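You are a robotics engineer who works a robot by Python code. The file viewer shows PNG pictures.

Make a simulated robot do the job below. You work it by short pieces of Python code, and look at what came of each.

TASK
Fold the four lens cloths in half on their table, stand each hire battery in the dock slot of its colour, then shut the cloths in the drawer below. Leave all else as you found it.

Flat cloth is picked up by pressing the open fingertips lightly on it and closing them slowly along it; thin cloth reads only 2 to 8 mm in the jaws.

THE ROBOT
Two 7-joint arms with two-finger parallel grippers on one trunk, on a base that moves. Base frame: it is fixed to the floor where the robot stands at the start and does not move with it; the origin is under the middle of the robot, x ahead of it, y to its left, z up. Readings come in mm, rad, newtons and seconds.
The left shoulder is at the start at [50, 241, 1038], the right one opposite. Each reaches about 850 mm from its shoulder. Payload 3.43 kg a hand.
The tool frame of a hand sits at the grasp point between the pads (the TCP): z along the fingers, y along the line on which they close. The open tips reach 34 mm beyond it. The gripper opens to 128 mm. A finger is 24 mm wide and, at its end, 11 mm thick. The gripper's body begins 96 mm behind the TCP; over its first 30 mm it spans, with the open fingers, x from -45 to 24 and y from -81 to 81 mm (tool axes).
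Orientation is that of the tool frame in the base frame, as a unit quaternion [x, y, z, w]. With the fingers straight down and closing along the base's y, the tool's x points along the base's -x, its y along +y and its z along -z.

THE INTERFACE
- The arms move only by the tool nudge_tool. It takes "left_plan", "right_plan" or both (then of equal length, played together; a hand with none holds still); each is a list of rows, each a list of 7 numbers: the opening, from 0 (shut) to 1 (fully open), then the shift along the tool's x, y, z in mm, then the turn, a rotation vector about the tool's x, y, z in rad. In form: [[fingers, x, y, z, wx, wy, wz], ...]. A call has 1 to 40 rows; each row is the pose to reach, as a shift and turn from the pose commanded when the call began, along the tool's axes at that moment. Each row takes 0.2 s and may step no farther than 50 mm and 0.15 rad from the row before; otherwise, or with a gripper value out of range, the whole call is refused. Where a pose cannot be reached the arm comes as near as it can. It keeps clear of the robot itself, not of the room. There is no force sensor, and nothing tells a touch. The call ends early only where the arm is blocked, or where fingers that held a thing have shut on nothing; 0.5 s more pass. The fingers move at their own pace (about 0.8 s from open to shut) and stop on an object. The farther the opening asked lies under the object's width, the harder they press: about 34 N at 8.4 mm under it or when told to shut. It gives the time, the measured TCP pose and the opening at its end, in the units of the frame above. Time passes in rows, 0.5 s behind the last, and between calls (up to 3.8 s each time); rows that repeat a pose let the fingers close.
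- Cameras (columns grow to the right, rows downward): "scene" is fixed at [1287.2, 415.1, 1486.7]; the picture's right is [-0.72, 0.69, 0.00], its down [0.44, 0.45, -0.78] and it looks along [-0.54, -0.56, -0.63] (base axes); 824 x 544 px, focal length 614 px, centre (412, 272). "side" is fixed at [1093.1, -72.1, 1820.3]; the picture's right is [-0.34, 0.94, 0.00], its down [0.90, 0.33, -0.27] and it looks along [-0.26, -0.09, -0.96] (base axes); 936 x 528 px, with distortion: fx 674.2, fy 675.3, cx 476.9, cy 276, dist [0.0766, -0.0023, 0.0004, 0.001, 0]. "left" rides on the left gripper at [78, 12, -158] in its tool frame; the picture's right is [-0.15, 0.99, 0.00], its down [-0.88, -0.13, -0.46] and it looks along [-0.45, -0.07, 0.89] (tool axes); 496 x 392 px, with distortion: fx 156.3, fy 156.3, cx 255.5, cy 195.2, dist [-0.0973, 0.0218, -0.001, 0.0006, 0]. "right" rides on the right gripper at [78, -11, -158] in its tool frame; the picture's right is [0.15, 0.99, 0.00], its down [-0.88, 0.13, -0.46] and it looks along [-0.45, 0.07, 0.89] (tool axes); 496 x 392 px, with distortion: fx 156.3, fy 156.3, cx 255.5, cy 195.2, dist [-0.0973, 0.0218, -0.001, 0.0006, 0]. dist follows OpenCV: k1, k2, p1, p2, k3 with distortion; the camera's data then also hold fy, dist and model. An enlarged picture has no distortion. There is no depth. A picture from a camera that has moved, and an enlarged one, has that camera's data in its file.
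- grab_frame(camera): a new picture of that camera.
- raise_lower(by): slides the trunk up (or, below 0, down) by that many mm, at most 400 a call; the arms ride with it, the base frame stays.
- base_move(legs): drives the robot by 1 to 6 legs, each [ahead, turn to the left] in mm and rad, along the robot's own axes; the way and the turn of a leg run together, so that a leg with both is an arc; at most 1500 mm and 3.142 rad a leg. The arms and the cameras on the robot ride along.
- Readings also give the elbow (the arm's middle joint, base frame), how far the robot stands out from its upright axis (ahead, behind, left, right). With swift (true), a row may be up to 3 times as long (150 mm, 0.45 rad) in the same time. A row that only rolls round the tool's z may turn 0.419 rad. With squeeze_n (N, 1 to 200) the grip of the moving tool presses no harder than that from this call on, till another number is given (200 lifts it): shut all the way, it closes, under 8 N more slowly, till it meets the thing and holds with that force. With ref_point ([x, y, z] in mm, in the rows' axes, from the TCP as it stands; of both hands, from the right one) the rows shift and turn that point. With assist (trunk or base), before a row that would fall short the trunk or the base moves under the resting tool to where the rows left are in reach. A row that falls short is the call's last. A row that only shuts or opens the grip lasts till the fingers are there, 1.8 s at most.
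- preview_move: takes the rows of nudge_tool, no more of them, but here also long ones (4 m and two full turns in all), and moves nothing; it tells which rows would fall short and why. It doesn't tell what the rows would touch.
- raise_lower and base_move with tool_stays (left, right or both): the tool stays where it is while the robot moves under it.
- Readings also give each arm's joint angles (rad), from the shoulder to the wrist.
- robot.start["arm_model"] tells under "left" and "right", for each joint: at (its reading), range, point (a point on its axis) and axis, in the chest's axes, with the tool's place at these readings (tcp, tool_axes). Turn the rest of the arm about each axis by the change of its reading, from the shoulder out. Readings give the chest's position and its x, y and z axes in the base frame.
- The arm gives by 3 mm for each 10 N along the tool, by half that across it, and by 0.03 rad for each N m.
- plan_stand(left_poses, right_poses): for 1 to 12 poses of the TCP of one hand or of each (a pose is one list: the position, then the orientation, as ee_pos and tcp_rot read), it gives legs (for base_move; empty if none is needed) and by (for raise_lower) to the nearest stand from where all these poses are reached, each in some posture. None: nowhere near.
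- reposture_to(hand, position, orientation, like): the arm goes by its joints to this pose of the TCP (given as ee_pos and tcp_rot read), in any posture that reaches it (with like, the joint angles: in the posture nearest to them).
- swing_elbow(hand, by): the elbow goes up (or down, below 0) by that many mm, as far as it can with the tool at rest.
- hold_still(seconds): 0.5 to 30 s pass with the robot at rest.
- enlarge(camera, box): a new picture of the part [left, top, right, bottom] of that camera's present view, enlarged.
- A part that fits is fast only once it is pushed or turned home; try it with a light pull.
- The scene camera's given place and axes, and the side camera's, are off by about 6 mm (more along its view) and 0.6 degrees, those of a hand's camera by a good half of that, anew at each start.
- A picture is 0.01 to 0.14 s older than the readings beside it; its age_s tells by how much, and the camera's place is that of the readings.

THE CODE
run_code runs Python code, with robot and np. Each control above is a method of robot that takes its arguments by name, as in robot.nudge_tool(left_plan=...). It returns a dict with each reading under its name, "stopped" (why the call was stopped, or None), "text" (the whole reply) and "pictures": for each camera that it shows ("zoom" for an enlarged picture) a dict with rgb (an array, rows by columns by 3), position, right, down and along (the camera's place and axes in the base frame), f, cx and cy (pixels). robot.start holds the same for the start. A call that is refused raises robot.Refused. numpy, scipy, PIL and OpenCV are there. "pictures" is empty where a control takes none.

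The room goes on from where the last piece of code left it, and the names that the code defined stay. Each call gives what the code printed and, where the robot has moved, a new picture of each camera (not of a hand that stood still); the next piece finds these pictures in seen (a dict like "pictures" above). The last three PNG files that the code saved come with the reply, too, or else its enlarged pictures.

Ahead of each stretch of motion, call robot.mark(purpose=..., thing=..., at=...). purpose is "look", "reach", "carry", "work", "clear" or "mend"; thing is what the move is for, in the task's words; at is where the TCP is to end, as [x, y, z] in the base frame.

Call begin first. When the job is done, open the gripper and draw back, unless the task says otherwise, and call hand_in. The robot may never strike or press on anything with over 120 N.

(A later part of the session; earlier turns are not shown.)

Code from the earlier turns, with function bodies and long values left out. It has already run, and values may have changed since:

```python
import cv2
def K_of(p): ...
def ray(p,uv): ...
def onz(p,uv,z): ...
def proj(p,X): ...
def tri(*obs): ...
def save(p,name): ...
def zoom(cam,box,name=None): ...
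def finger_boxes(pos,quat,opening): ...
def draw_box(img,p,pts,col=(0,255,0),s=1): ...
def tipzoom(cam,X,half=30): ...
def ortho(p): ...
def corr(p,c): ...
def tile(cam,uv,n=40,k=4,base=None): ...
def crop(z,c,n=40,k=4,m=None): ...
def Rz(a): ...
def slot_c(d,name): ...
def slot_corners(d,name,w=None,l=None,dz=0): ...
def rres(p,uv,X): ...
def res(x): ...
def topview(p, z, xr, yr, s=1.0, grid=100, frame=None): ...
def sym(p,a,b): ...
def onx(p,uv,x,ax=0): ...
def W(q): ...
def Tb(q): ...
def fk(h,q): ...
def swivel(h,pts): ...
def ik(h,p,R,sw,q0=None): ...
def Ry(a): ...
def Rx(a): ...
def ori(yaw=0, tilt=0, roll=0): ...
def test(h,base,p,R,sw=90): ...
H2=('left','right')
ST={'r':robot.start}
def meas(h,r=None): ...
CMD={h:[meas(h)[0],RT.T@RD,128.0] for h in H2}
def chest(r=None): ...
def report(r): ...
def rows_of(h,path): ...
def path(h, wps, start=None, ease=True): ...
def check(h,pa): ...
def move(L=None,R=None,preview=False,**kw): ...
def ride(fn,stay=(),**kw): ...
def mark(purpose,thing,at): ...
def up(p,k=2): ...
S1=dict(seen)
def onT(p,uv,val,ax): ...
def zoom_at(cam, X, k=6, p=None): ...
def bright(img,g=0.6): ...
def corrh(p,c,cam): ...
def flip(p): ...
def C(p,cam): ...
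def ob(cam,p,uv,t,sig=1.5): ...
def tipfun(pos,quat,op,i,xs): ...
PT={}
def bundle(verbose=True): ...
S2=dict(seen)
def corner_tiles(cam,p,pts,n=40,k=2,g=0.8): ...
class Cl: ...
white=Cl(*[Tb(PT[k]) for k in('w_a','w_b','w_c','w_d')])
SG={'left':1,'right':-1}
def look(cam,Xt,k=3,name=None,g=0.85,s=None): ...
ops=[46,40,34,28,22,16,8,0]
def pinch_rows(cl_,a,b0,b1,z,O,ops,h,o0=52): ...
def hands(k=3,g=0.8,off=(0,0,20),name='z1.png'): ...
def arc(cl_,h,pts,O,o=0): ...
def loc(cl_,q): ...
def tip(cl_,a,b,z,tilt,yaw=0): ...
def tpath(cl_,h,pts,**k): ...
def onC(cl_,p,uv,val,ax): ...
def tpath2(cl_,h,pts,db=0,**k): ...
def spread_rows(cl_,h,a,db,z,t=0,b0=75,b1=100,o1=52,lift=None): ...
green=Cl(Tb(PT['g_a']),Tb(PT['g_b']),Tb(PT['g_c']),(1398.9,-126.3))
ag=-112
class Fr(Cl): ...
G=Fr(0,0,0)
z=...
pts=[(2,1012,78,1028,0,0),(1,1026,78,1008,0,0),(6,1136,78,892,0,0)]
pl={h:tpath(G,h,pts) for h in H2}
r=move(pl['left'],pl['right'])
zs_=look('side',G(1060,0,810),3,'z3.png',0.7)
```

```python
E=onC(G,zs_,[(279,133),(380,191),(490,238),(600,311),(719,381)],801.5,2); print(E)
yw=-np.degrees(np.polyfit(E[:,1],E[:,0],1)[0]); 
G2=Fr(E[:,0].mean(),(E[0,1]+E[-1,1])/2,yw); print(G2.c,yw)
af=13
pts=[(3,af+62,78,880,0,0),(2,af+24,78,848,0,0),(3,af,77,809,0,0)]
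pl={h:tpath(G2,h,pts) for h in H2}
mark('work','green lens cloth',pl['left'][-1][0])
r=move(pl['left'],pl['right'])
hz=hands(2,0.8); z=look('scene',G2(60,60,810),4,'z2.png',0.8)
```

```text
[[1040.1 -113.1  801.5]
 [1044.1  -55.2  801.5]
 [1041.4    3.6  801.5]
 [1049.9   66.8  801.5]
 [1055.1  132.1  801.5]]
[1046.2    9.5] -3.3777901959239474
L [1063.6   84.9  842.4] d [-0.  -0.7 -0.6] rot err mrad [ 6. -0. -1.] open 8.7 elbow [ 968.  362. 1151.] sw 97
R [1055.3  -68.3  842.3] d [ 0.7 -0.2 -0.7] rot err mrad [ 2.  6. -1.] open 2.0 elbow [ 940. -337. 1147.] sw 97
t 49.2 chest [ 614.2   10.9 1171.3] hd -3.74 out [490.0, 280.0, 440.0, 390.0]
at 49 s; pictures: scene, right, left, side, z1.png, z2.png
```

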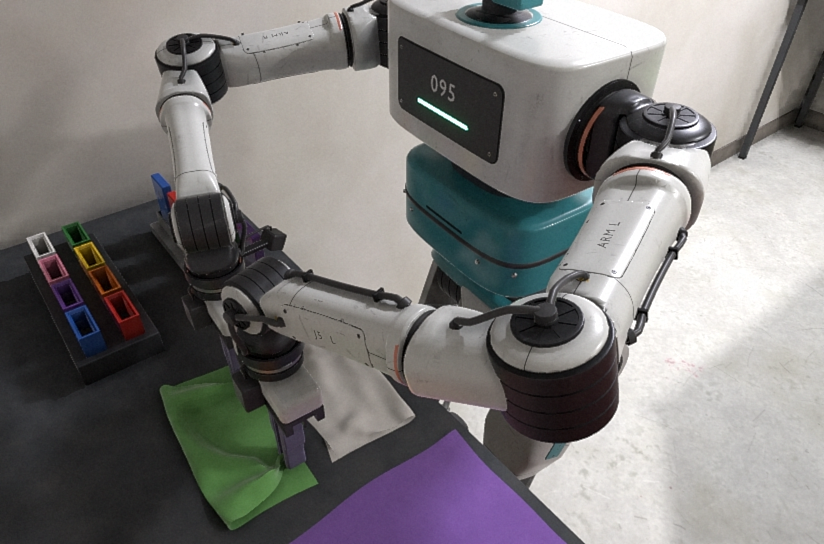

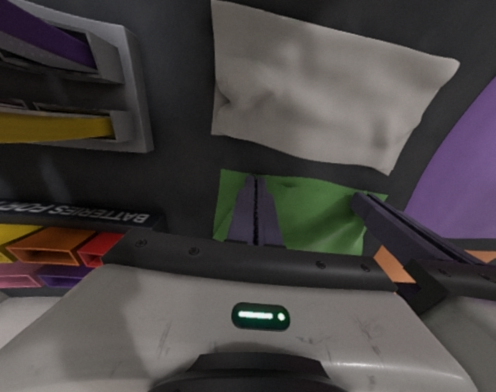

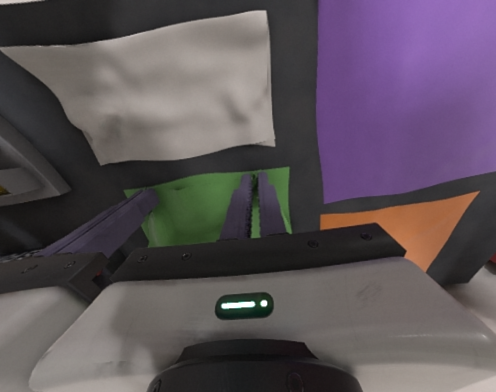

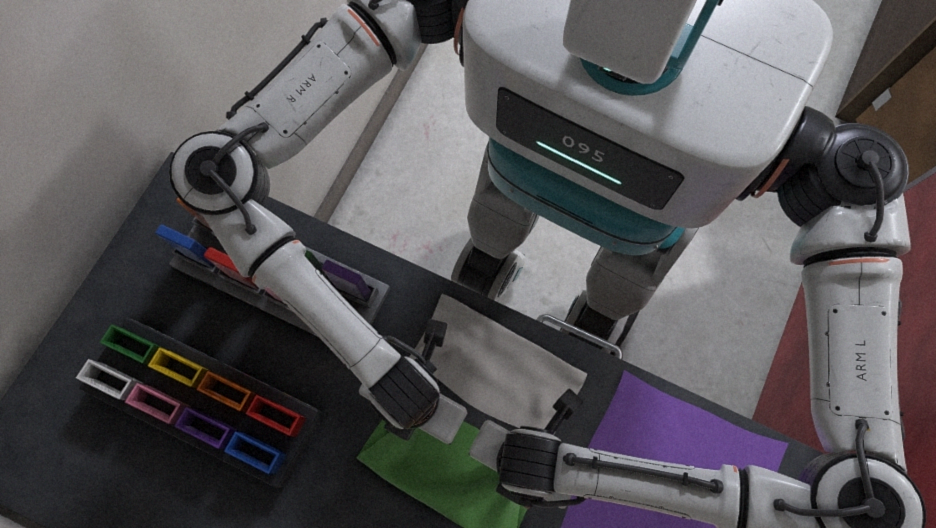

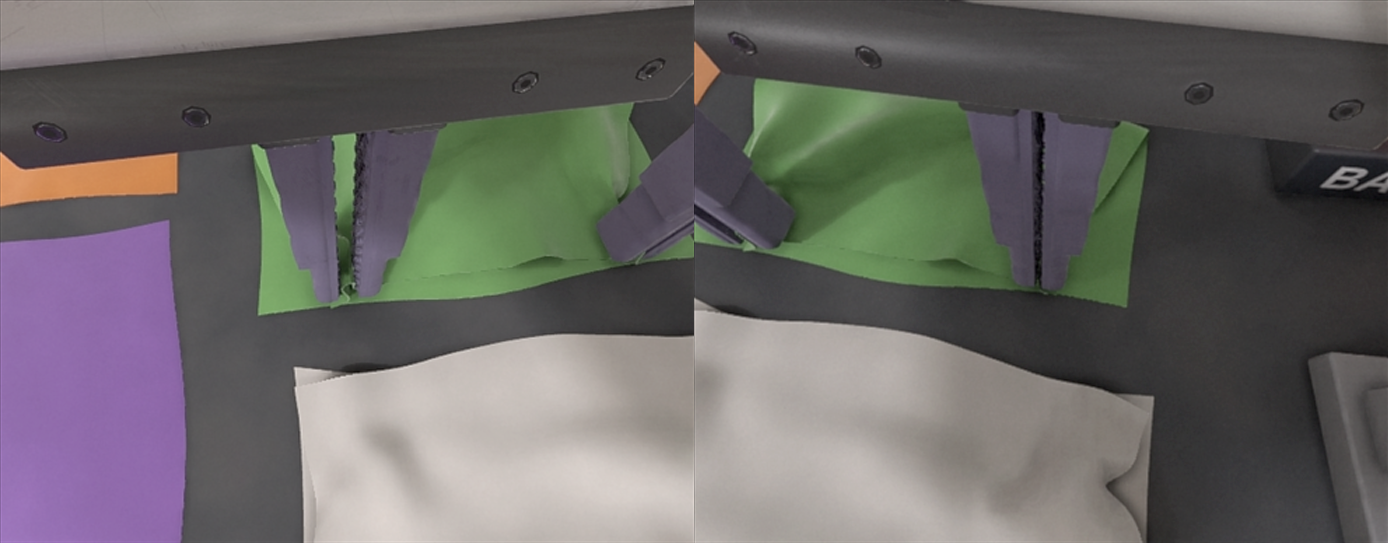

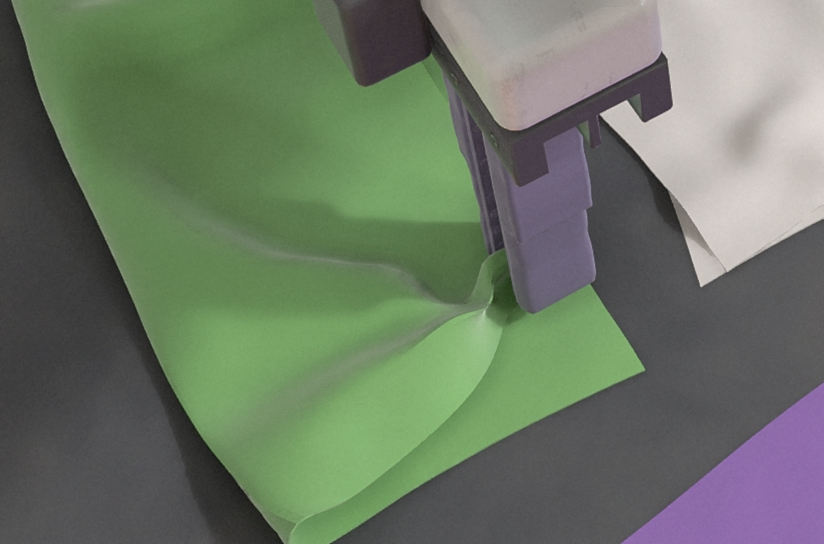

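```python
mark('clear','green lens cloth',tip(G2,10,100,850,0)[0])
pl={}
for h in H2:
    rows=spread_rows(G2,h,10,0,802.2)
    pl[h]=rows+path(h,[(3,rows[-1][0]+[0,0,60],None,52)],start=rows[-1])
r=move(pl['left'],pl['right'])
z=look('scene',G2(60,20,810),3,'z2.png',0.8); hz=hands(2,0.8)
```

```text
L [1062.4  108.   896.3] d [ 0.4 -0.7  0.1] rot err mrad [ 4.  4. -1.] open 51.6 elbow [ 958.  386. 1179.] sw 97
R [1051.2  -91.   895.5] d [ 1.  -0.1 -0.7] rot err mrad [-2.  2. -1.] open 52.2 elbow [ 931. -363. 1175.] sw 96
t 52.2 chest [ 614.1   10.8 1171.9] hd -3.74 out [490.0, 280.0, 460.0, 410.0]
at 52 s; pictures: scene, right, left, side, z2.png, z1.png
```

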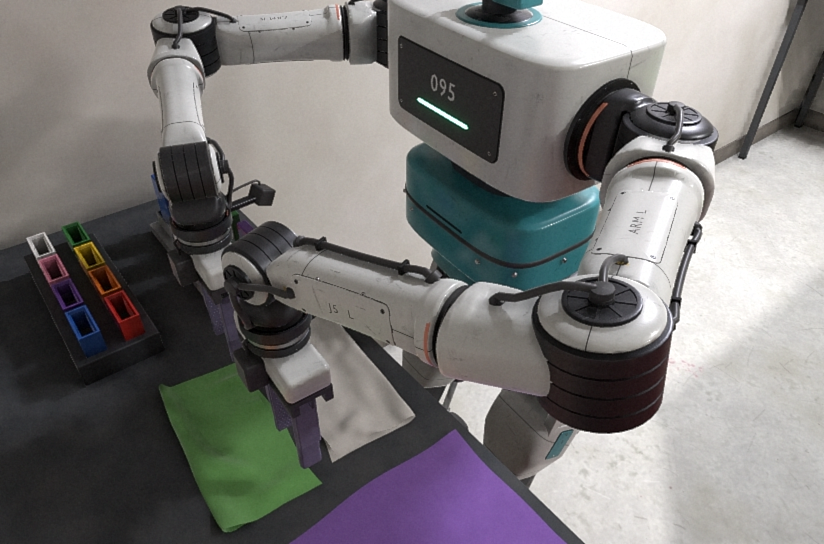

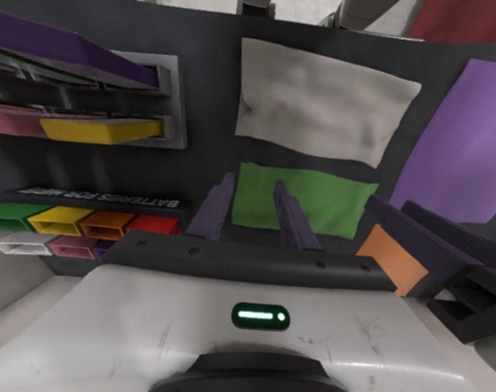

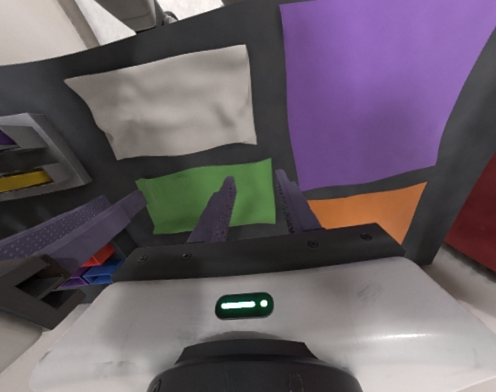

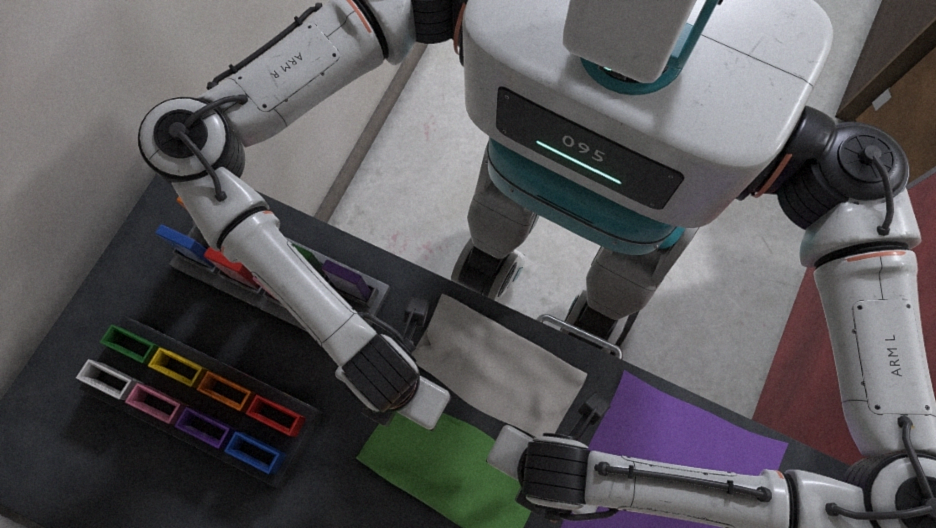

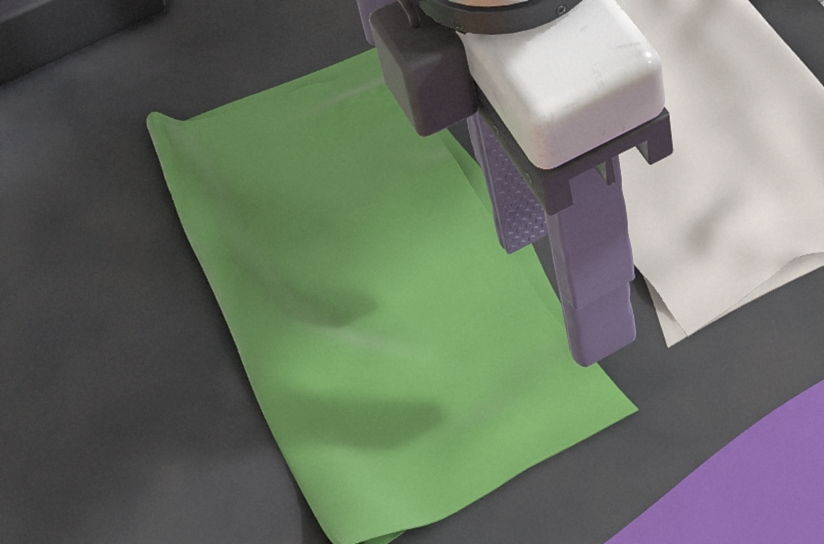

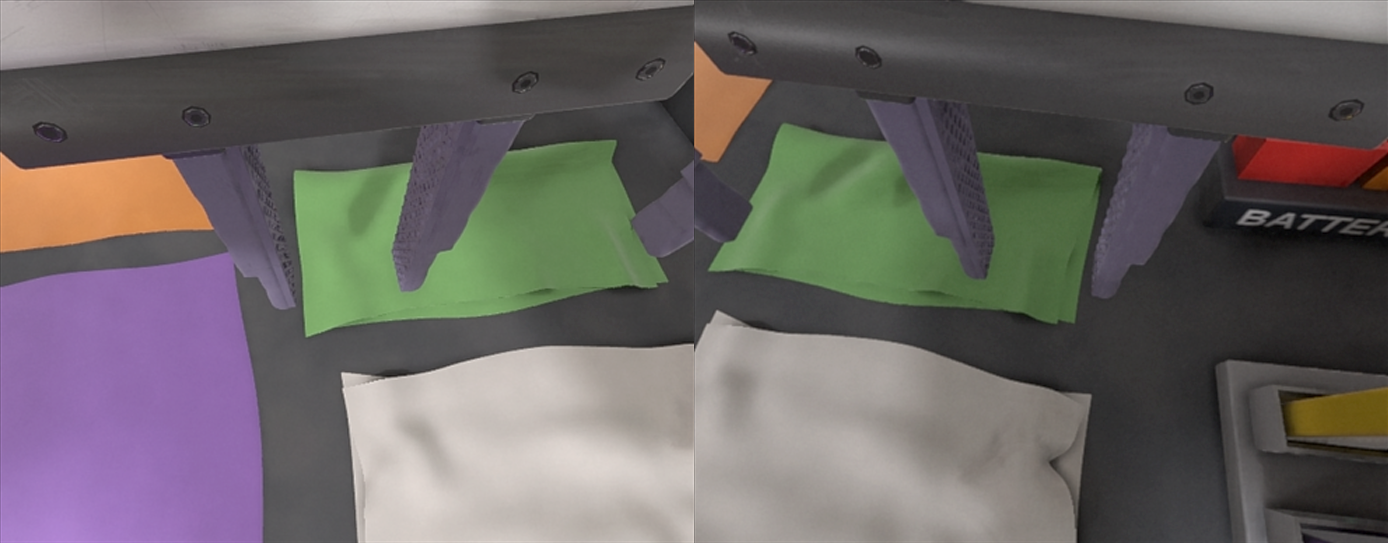

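```python
zz=crop(S1['scene'],(680,250),150,3.2,180); im=bright(zz['rgb'],1.0); zc_=C(zz,'scene')
# draw lines x=const on the planes y=+150 (near leg) at several heights
for xx,col in((0,(255,0,0)),(50,(0,200,0)),(100,(0,0,255)),(150,(255,0,255))):
    for yy in(150,):
        P_=np.array([[xx,yy,zq] for zq in range(400,901,100)],float); uv=proj(zc_,P_)
        cv2.polylines(im,[uv.astype(np.int32)],False,col,1,cv2.LINE_AA)
        for q,zq in zip(uv,P_[:,2]): cv2.circle(im,tuple(q.astype(int)),3,col,-1); 
        if xx==150:
            for q,zq in zip(uv,P_[:,2]): cv2.putText(im,str(int(zq)),tuple(q.astype(int)+[-35,0]),0,.45,col,1)
save(im,'z1.png')
```

```text
at 52 s; pictures: z1.png
```

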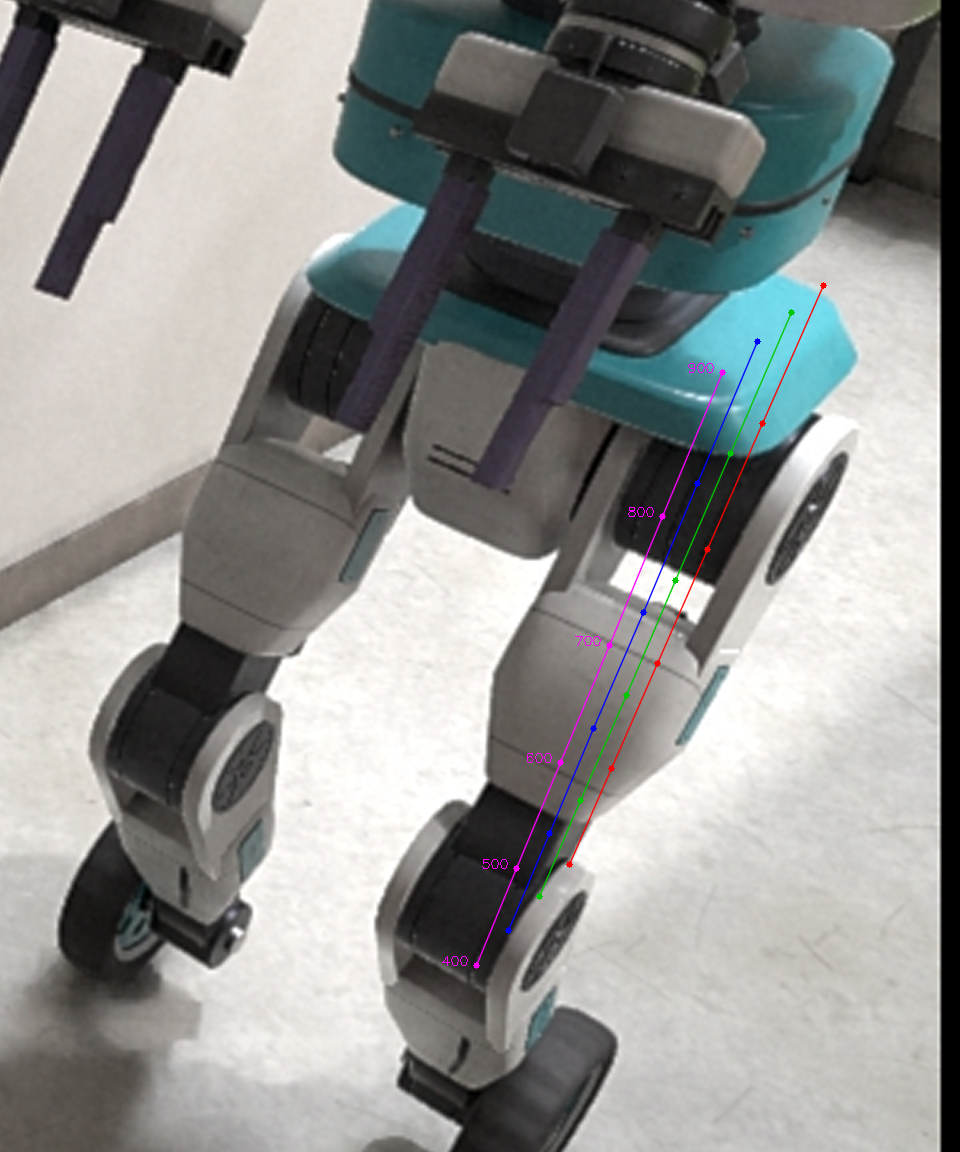

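```python
purple=Cl(Tb(PT['p_a']),Tb(PT['p_b']),(1117.4,425.7),Tb(PT['p_d'])); print(purple.c,purple.yaw)
orange=Cl(Tb(PT['o_a']),Tb(PT['o_b']),(1403.5,410.8),(1393.2,160)); print(orange.c,orange.yaw)
mark('reach','purple lens cloth',purple(118,91,834))
r=ride(robot.base_move,legs=[[48,0.41]])
save(np.hstack([topview(C(robot.grab_frame(camera='left')['pictures']['left'],'left'),802,(850,1250),(100,500),1.7,50,W),topview(C(S2['left'],'left'),802,(850,1250),(100,500),1.7,50,W)]),'z1.png')
```

```text
[994.  300.8] 0.5825215562854903
[1271.   290.3] -2.155660702851253
L [1032.   285.4  895.9] d [-0.1 -0.9 -0.4] rot err mrad [6. 5. 3.] open 51.6 elbow [ 825.  500. 1178.] sw 97
R [1102.2   99.   895.6] d [ 1.   0.4 -0.6] rot err mrad [-0.  2.  1.] open 52.2 elbow [1100. -198. 1175.] sw 96
t 53.9 chest [ 660.8   17.1 1171.8] hd 19.86 out [490.0, 280.0, 460.0, 410.0]
at 54 s; pictures: scene, right, left, side, z1.png
```

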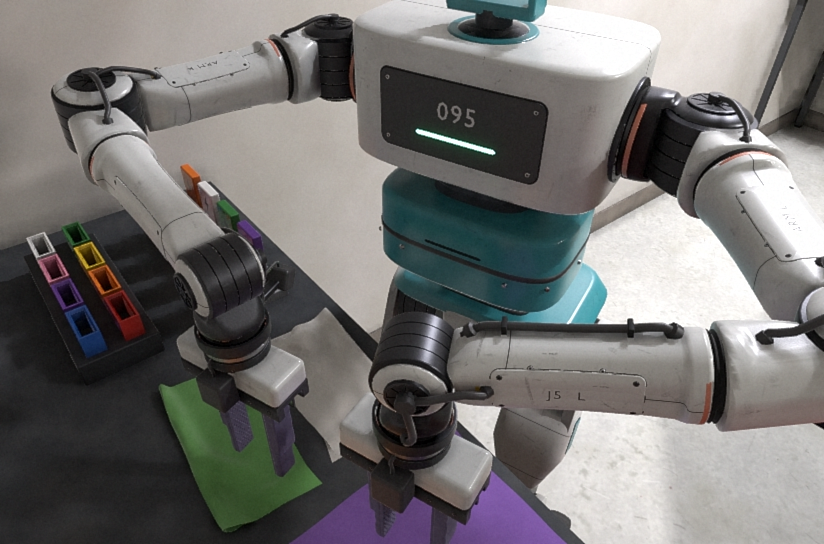

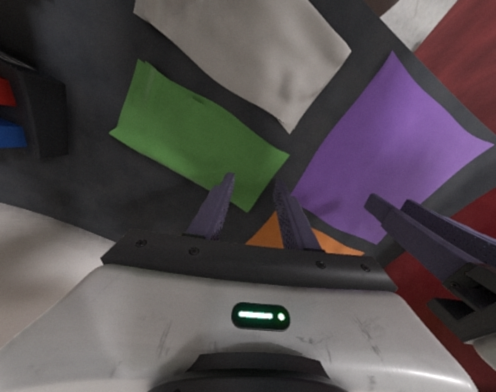

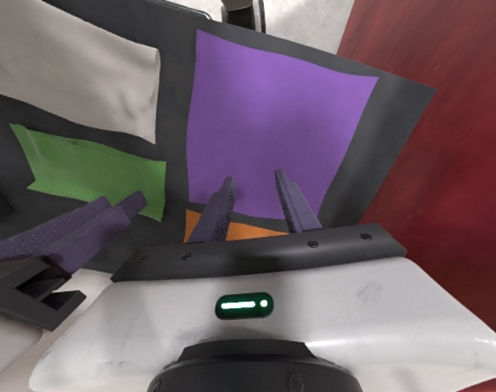

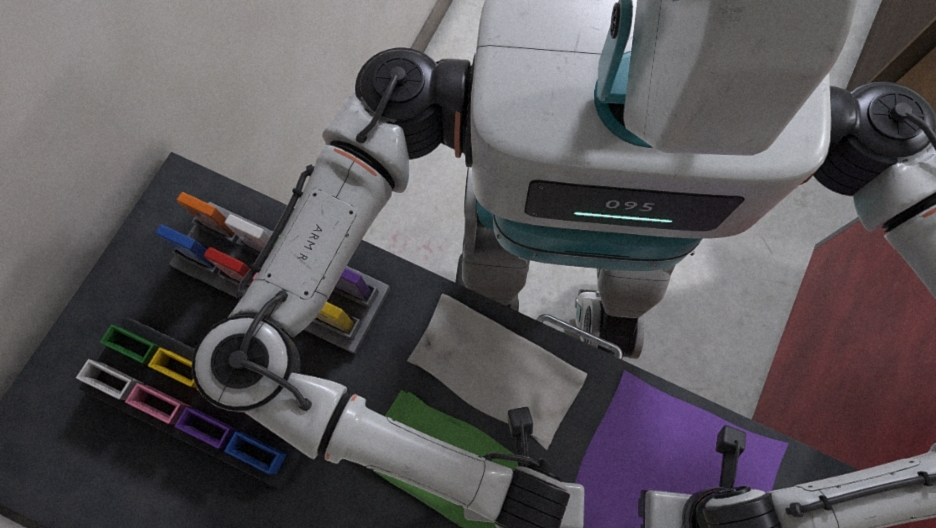

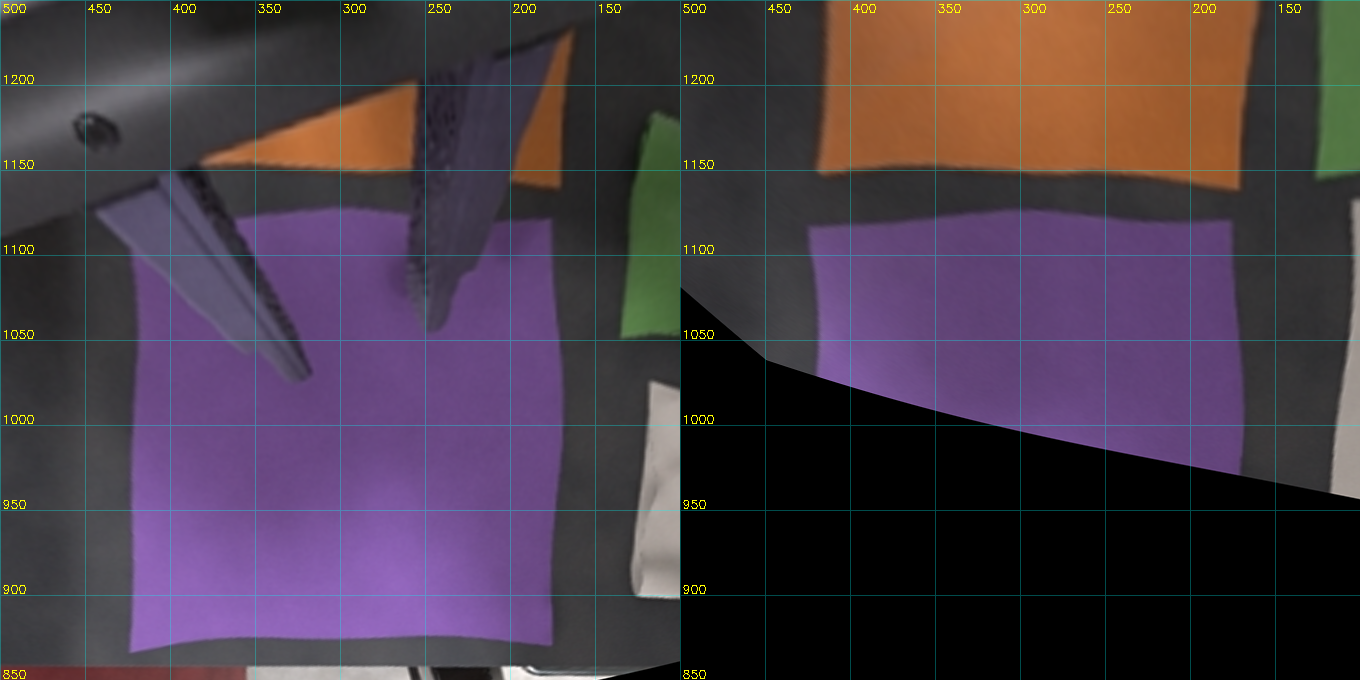

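```python
ap=117; Op=ori(purple.yaw)
pl={h:path(h,[(5,purple(ap,SG[h]*91,862),Op,52),(3,purple(ap,SG[h]*91,833.6),None,52)]) for h in H2}
P_=Fr(0,286,0)
chk={h:pl[h]+[(purple(ap,SG[h]*78,834),Op,0)]+[(*tip(P_,a,SG[h]*78,zq,0),0) for a,zq in((1045,1052),(918,892),(995,805),(1160,801))] for h in H2}
move(chk['left'],chk['right'],preview=True)
r=move(pl['left'],pl['right'])
hz=hands(2.5,0.8,(8,0,34))
```

```text
{'left': (np.float64(260.8), 0.102), 'right': (np.float64(261.2), 0.102)} every row is in reach
L [1109.8  392.2  835.1] d [-0.2 -0.7  1.5] rot err mrad [ 4. -0.  0.] open 51.6 elbow [ 835.  490. 1144.] sw 99
R [1112.4  211.9  835.1] d [0.5 0.9 1.5] rot err mrad [-2.  2. -2.] open 52.2 elbow [1077.  -80. 1132.] sw 95
t 55.8 chest [ 660.    16.9 1169.1] hd 19.9 out [600.0, 280.0, 450.0, 300.0]
at 56 s; pictures: scene, right, left, side, z1.png
```

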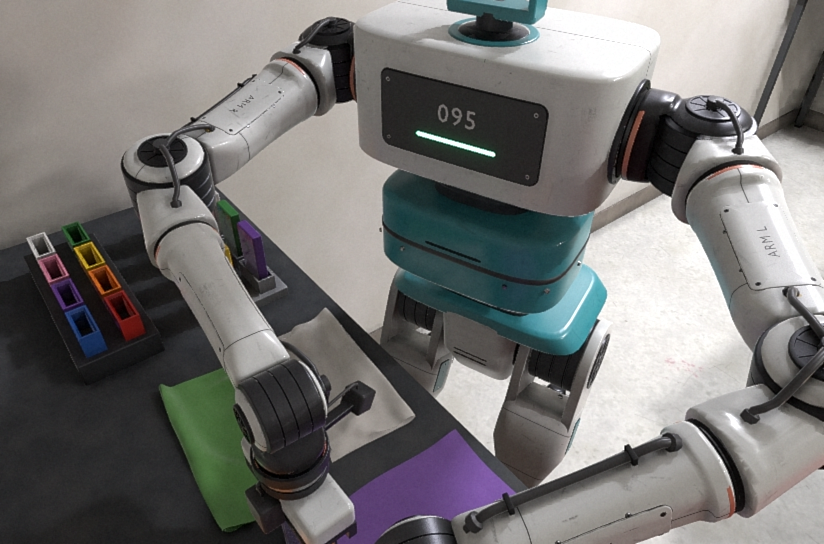

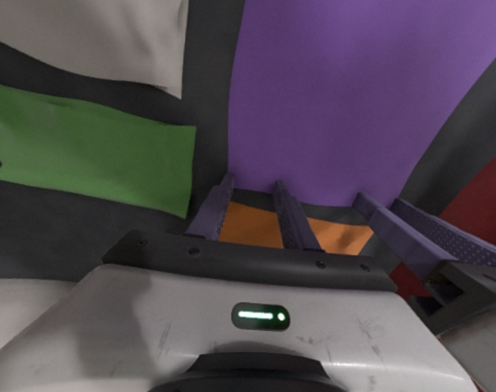

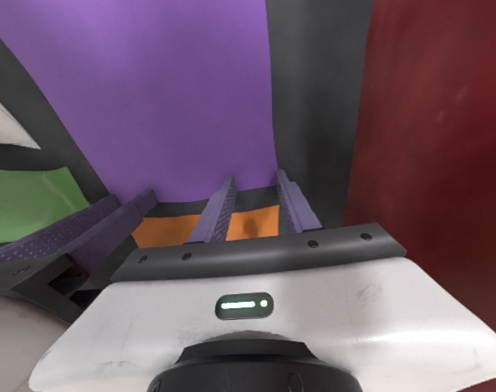

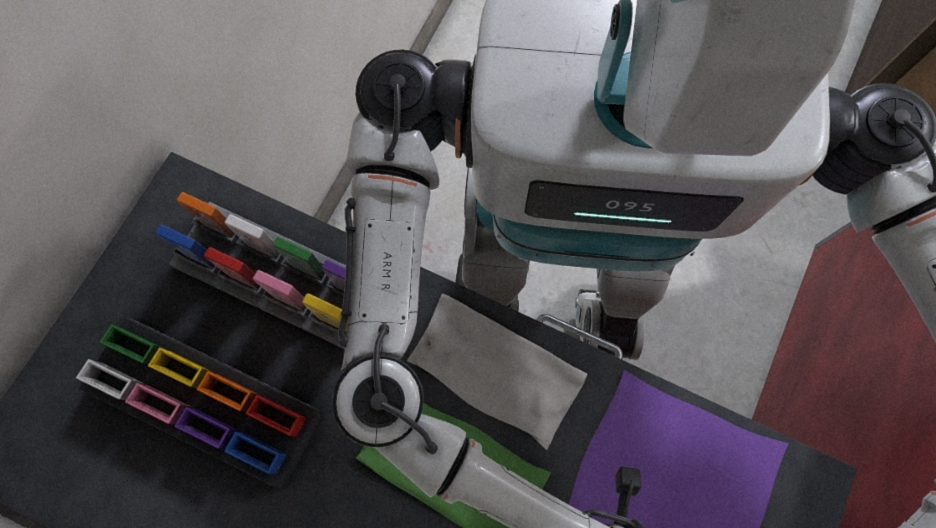

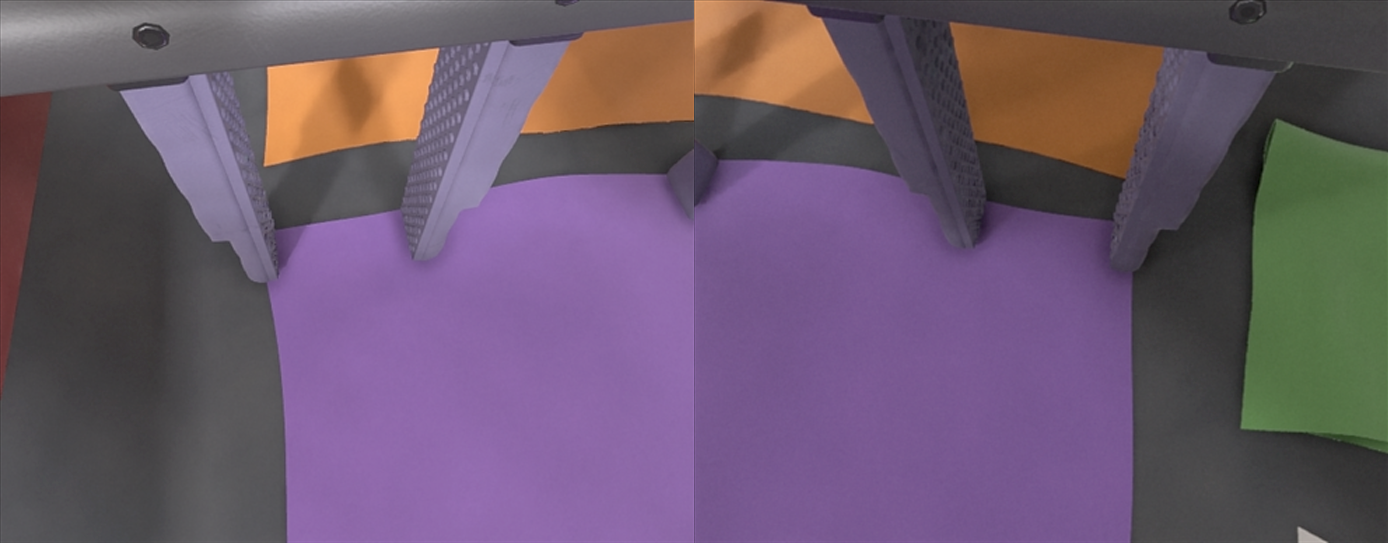

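```python
mark('work','purple lens cloth',purple(ap,78,834))
pl={h:pinch_rows(purple,ap,91,78,833.6,Op,ops,h) for h in H2}
for h in H2: pl[h].append(pl[h][-1])
r=move(pl['left'],pl['right'])
P_=Fr(0,290,0)
if min(r['left_opening'],r['right_opening'])>1.2:
    pts=[(3,1100,78,865,0,0),(4,1070,78,985,0,0),(3,1050,78,1046,0,0)]
    pl={h:path(h,[(n,*tip(P_,a,SG[h]*b+db,zq,t),o) for (n,a,b,zq,t,o),db in zip(pts,(11,6,0))]) for h in H2}
    mark('work','purple lens cloth',pl['left'][-1][0])
    r=move(pl['left'],pl['right'])
    hz=hands(2,0.8,(8,0,34))
```

```text
L [1110.6  379.   835.2] d [ 0.3 -0.9  1.6] rot err mrad [ 2. -6.  0.] open 9.0 elbow [ 839.  487. 1143.] sw 98
R [1112.4  224.5  835.1] d [0.6 0.6 1.5] rot err mrad [ 4. -0.  0.] open 2.0 elbow [1071.  -66. 1131.] sw 95
t 58.7 chest [ 660.5   17.1 1168.9] hd 19.89 out [590.0, 280.0, 450.0, 290.0]
L [1050.8  369.  1079. ] d [ 0.8  1.  -1. ] rot err mrad [10.  7. -2.] open 9.0 elbow [ 792.  510. 1254.] sw 92
R [1051.2  212.9 1079.1] d [ 1.2  0.9 -0.9] rot err mrad [ 2. -0.  0.] open 2.0 elbow [1067.  -82. 1260.] sw 95
t 61.2 chest [ 661.    17.5 1172.8] hd 19.89 out [540.0, 280.0, 480.0, 300.0]
at 62 s; pictures: scene, right, left, side, z1.png
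```

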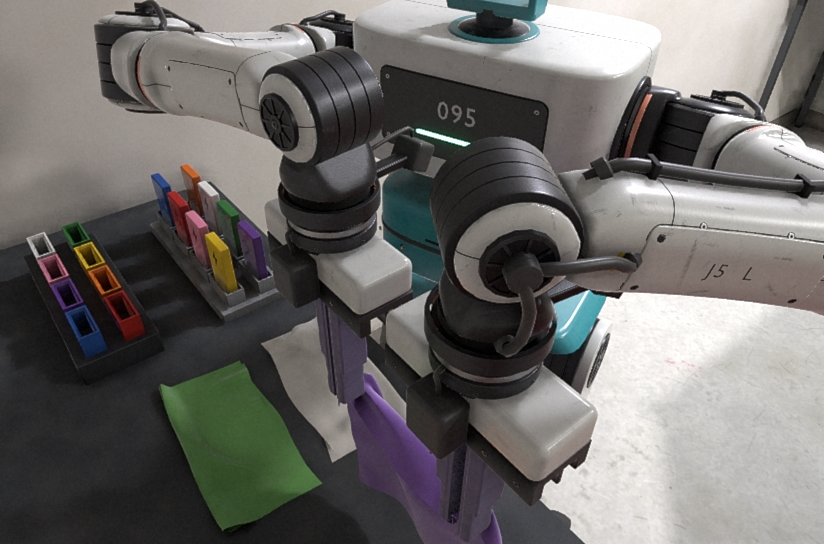

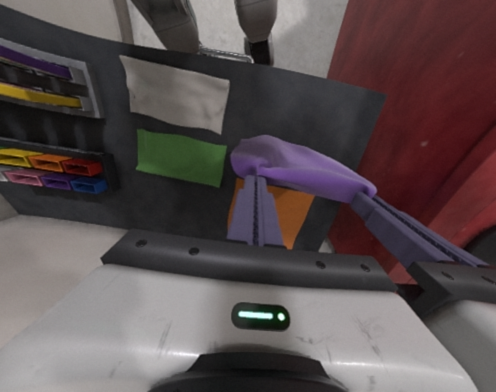

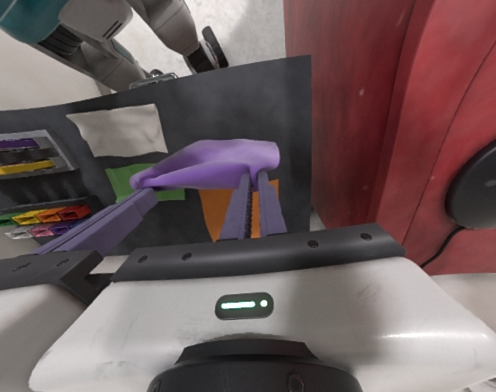

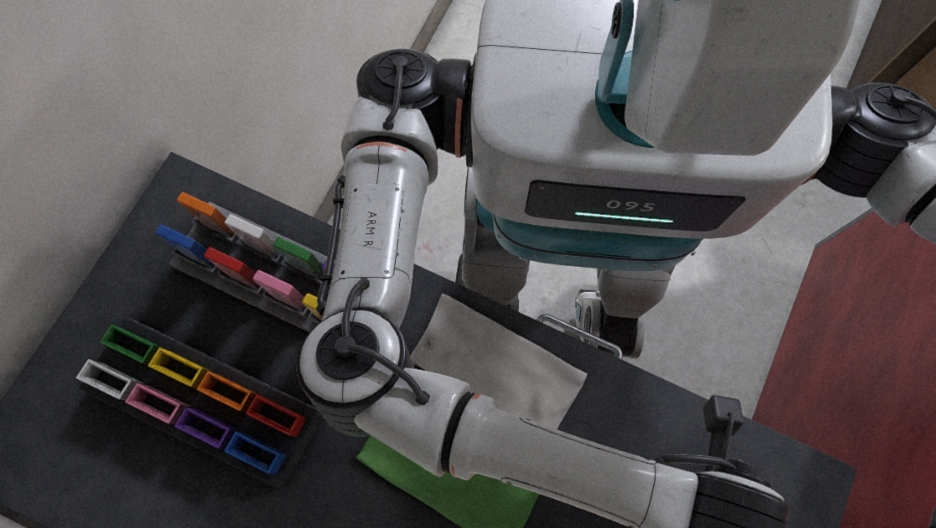

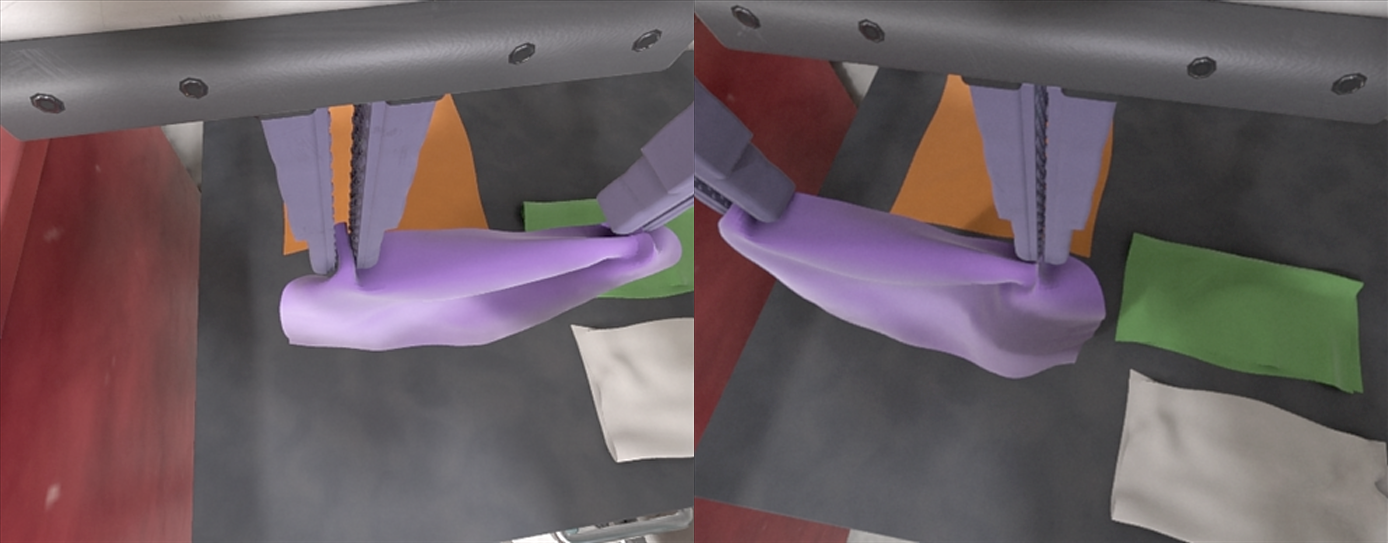

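```python
pts=[(2,1044,78,1028,0,0),(1,1031,78,1008,0,0),(6,920,78,892,0,0)]
pl={h:tpath(P_,h,pts) for h in H2}
mark('work','purple lens cloth',pl['left'][-1][0])
r=move(pl['left'],pl['right'])
zs_=look('side',P_(980,0,810),3,'z3.png',0.7); hz=hands(2,0.8,(8,0,34))
```

```text
L [920.2 367.8 924.7] d [ 0.2 -0.2 -1.3] rot err mrad [10.  5. -2.] open 9.0 elbow [ 693.  565. 1186.] sw 94
R [920.9 212.6 925.4] d [ 0.9  0.6 -0.6] rot err mrad [0. 0. 0.] open 2.0 elbow [1065.  -49. 1194.] sw 97
t 65.3 chest [ 660.9   17.6 1172.2] hd 19.89 out [410.0, 280.0, 560.0, 300.0]
at 65 s; pictures: scene, right, left, side, z3.png, z1.png
```

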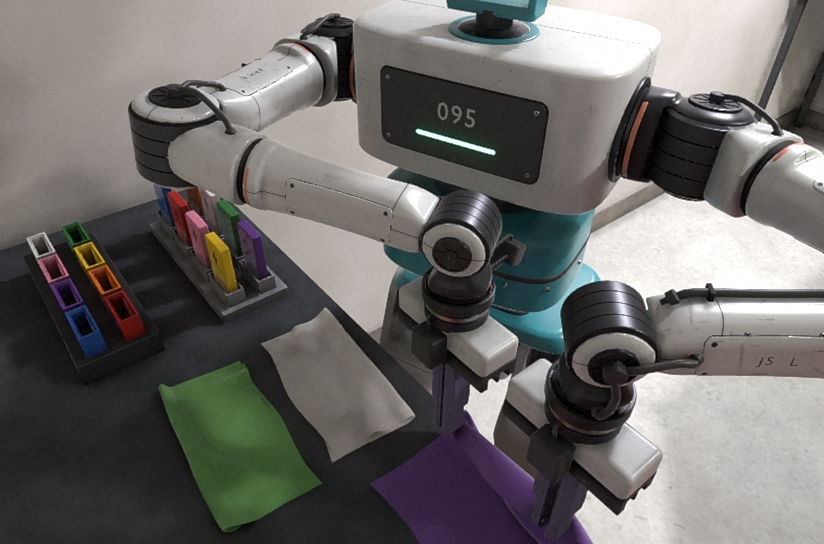

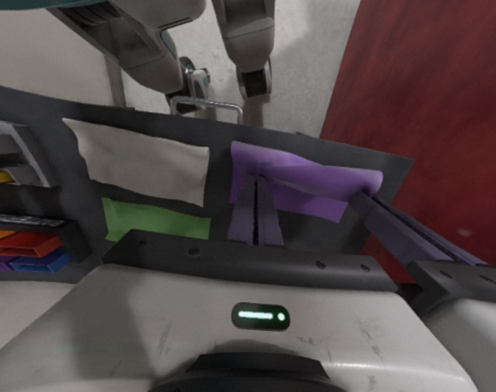

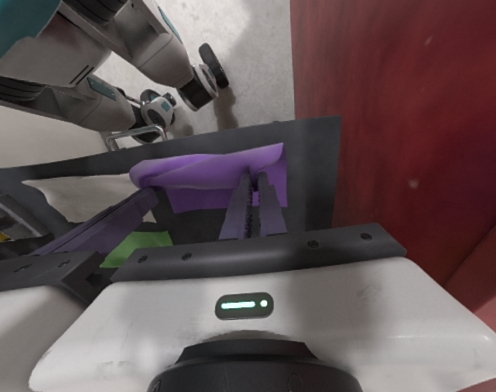

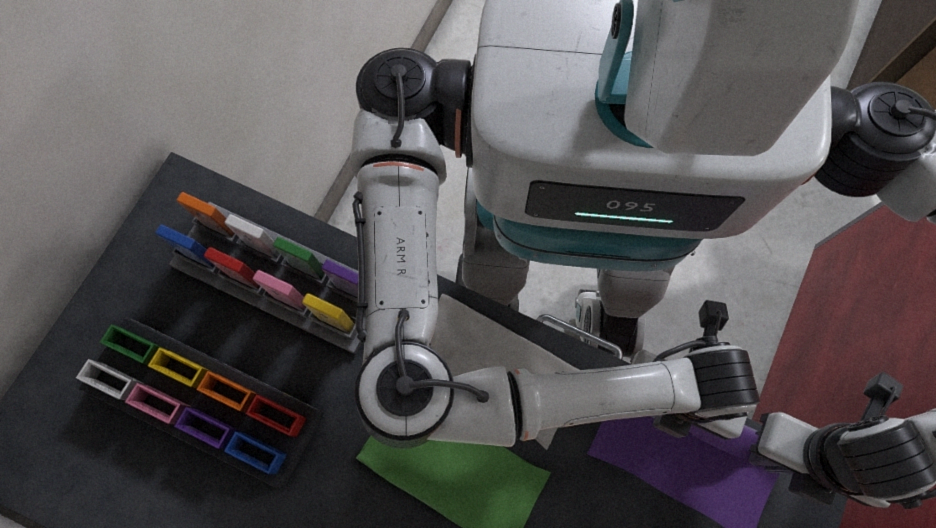

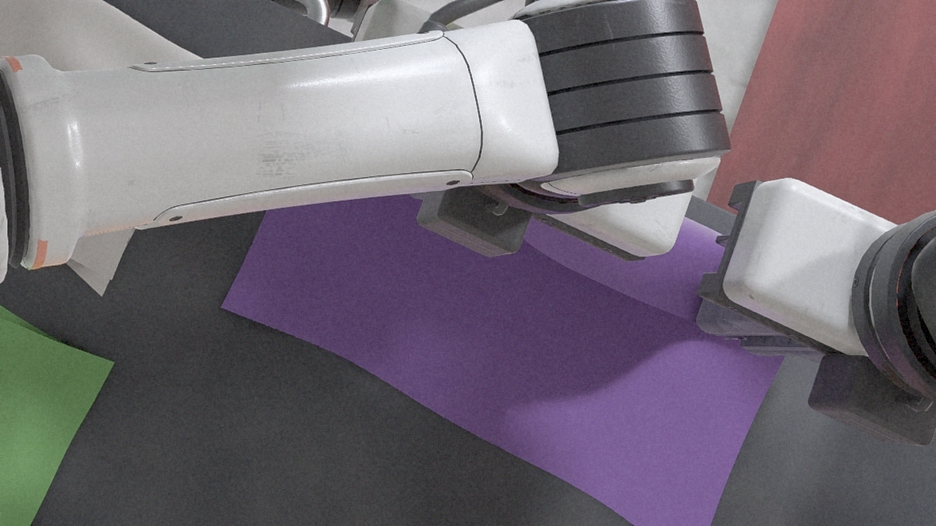

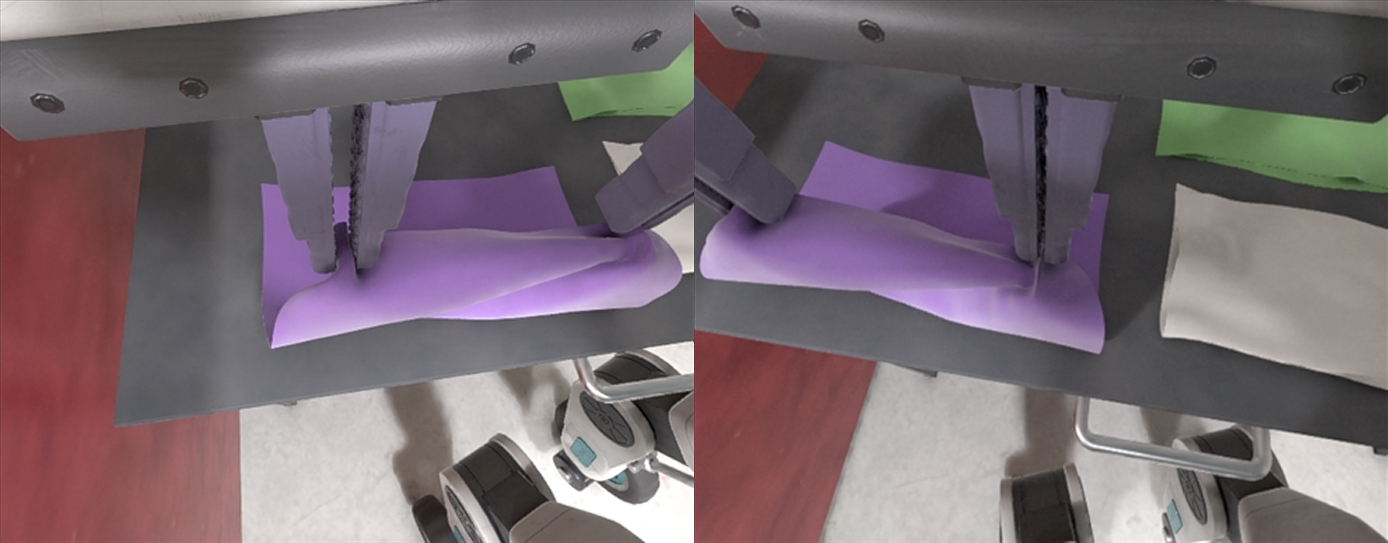

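```python
E=np.vstack([onC(G,zs_,[(221,307),(340,356),(460,425),(590,492)],801.5,2),onC(G,hz['left'],[(261,184)],801.5,2)]); print(E, onC(G,hz['right'],[(828-694,142),(1107-694,195)],801.5,2))
yw=-np.degrees(np.polyfit(E[:,1],E[:,0],1)[0]); 
P2=Fr(E[:,0].mean(),(E[0,1]+E[-1,1])/2,yw); print(P2.c,yw)
af=-10
pts=[(3,af-62,78,880,0,0),(2,af-24,78,848,0,0),(3,af,77,809,0,0)]
pl={h:tpath(P2,h,pts) for h in H2}
mark('work','purple lens cloth',pl['left'][-1][0])
r=move(pl['left'],pl['right'])
hz=hands(2,0.8,(8,0,34))
```

```text
[[1006.3  172.1  801.5]
 [1002.9  232.9  801.5]
 [1007.8  296.6  801.5]
 [1009.8  363.1  801.5]
 [1021.8  419.8  801.5]] [[1021.4  417.9  801.5]
 [1005.7  173.1  801.5]]
[1009.7  296. ] -3.449494336924447
L [1004.1  372.5  842. ] d [-0.3 -0.9 -1. ] rot err mrad [ 6.  4. -2.] open 9.0 elbow [ 765.  539. 1154.] sw 98
R [995.9 220.3 841.9] d [ 0.8  0.6 -1.1] rot err mrad [ 4.  2. -4.] open 2.0 elbow [1070.  -62. 1148.] sw 97
t 67.5 chest [ 660.9   17.5 1172.6] hd 19.89 out [490.0, 280.0, 520.0, 290.0]
at 67 s; pictures: scene, right, left, side, z1.png
```

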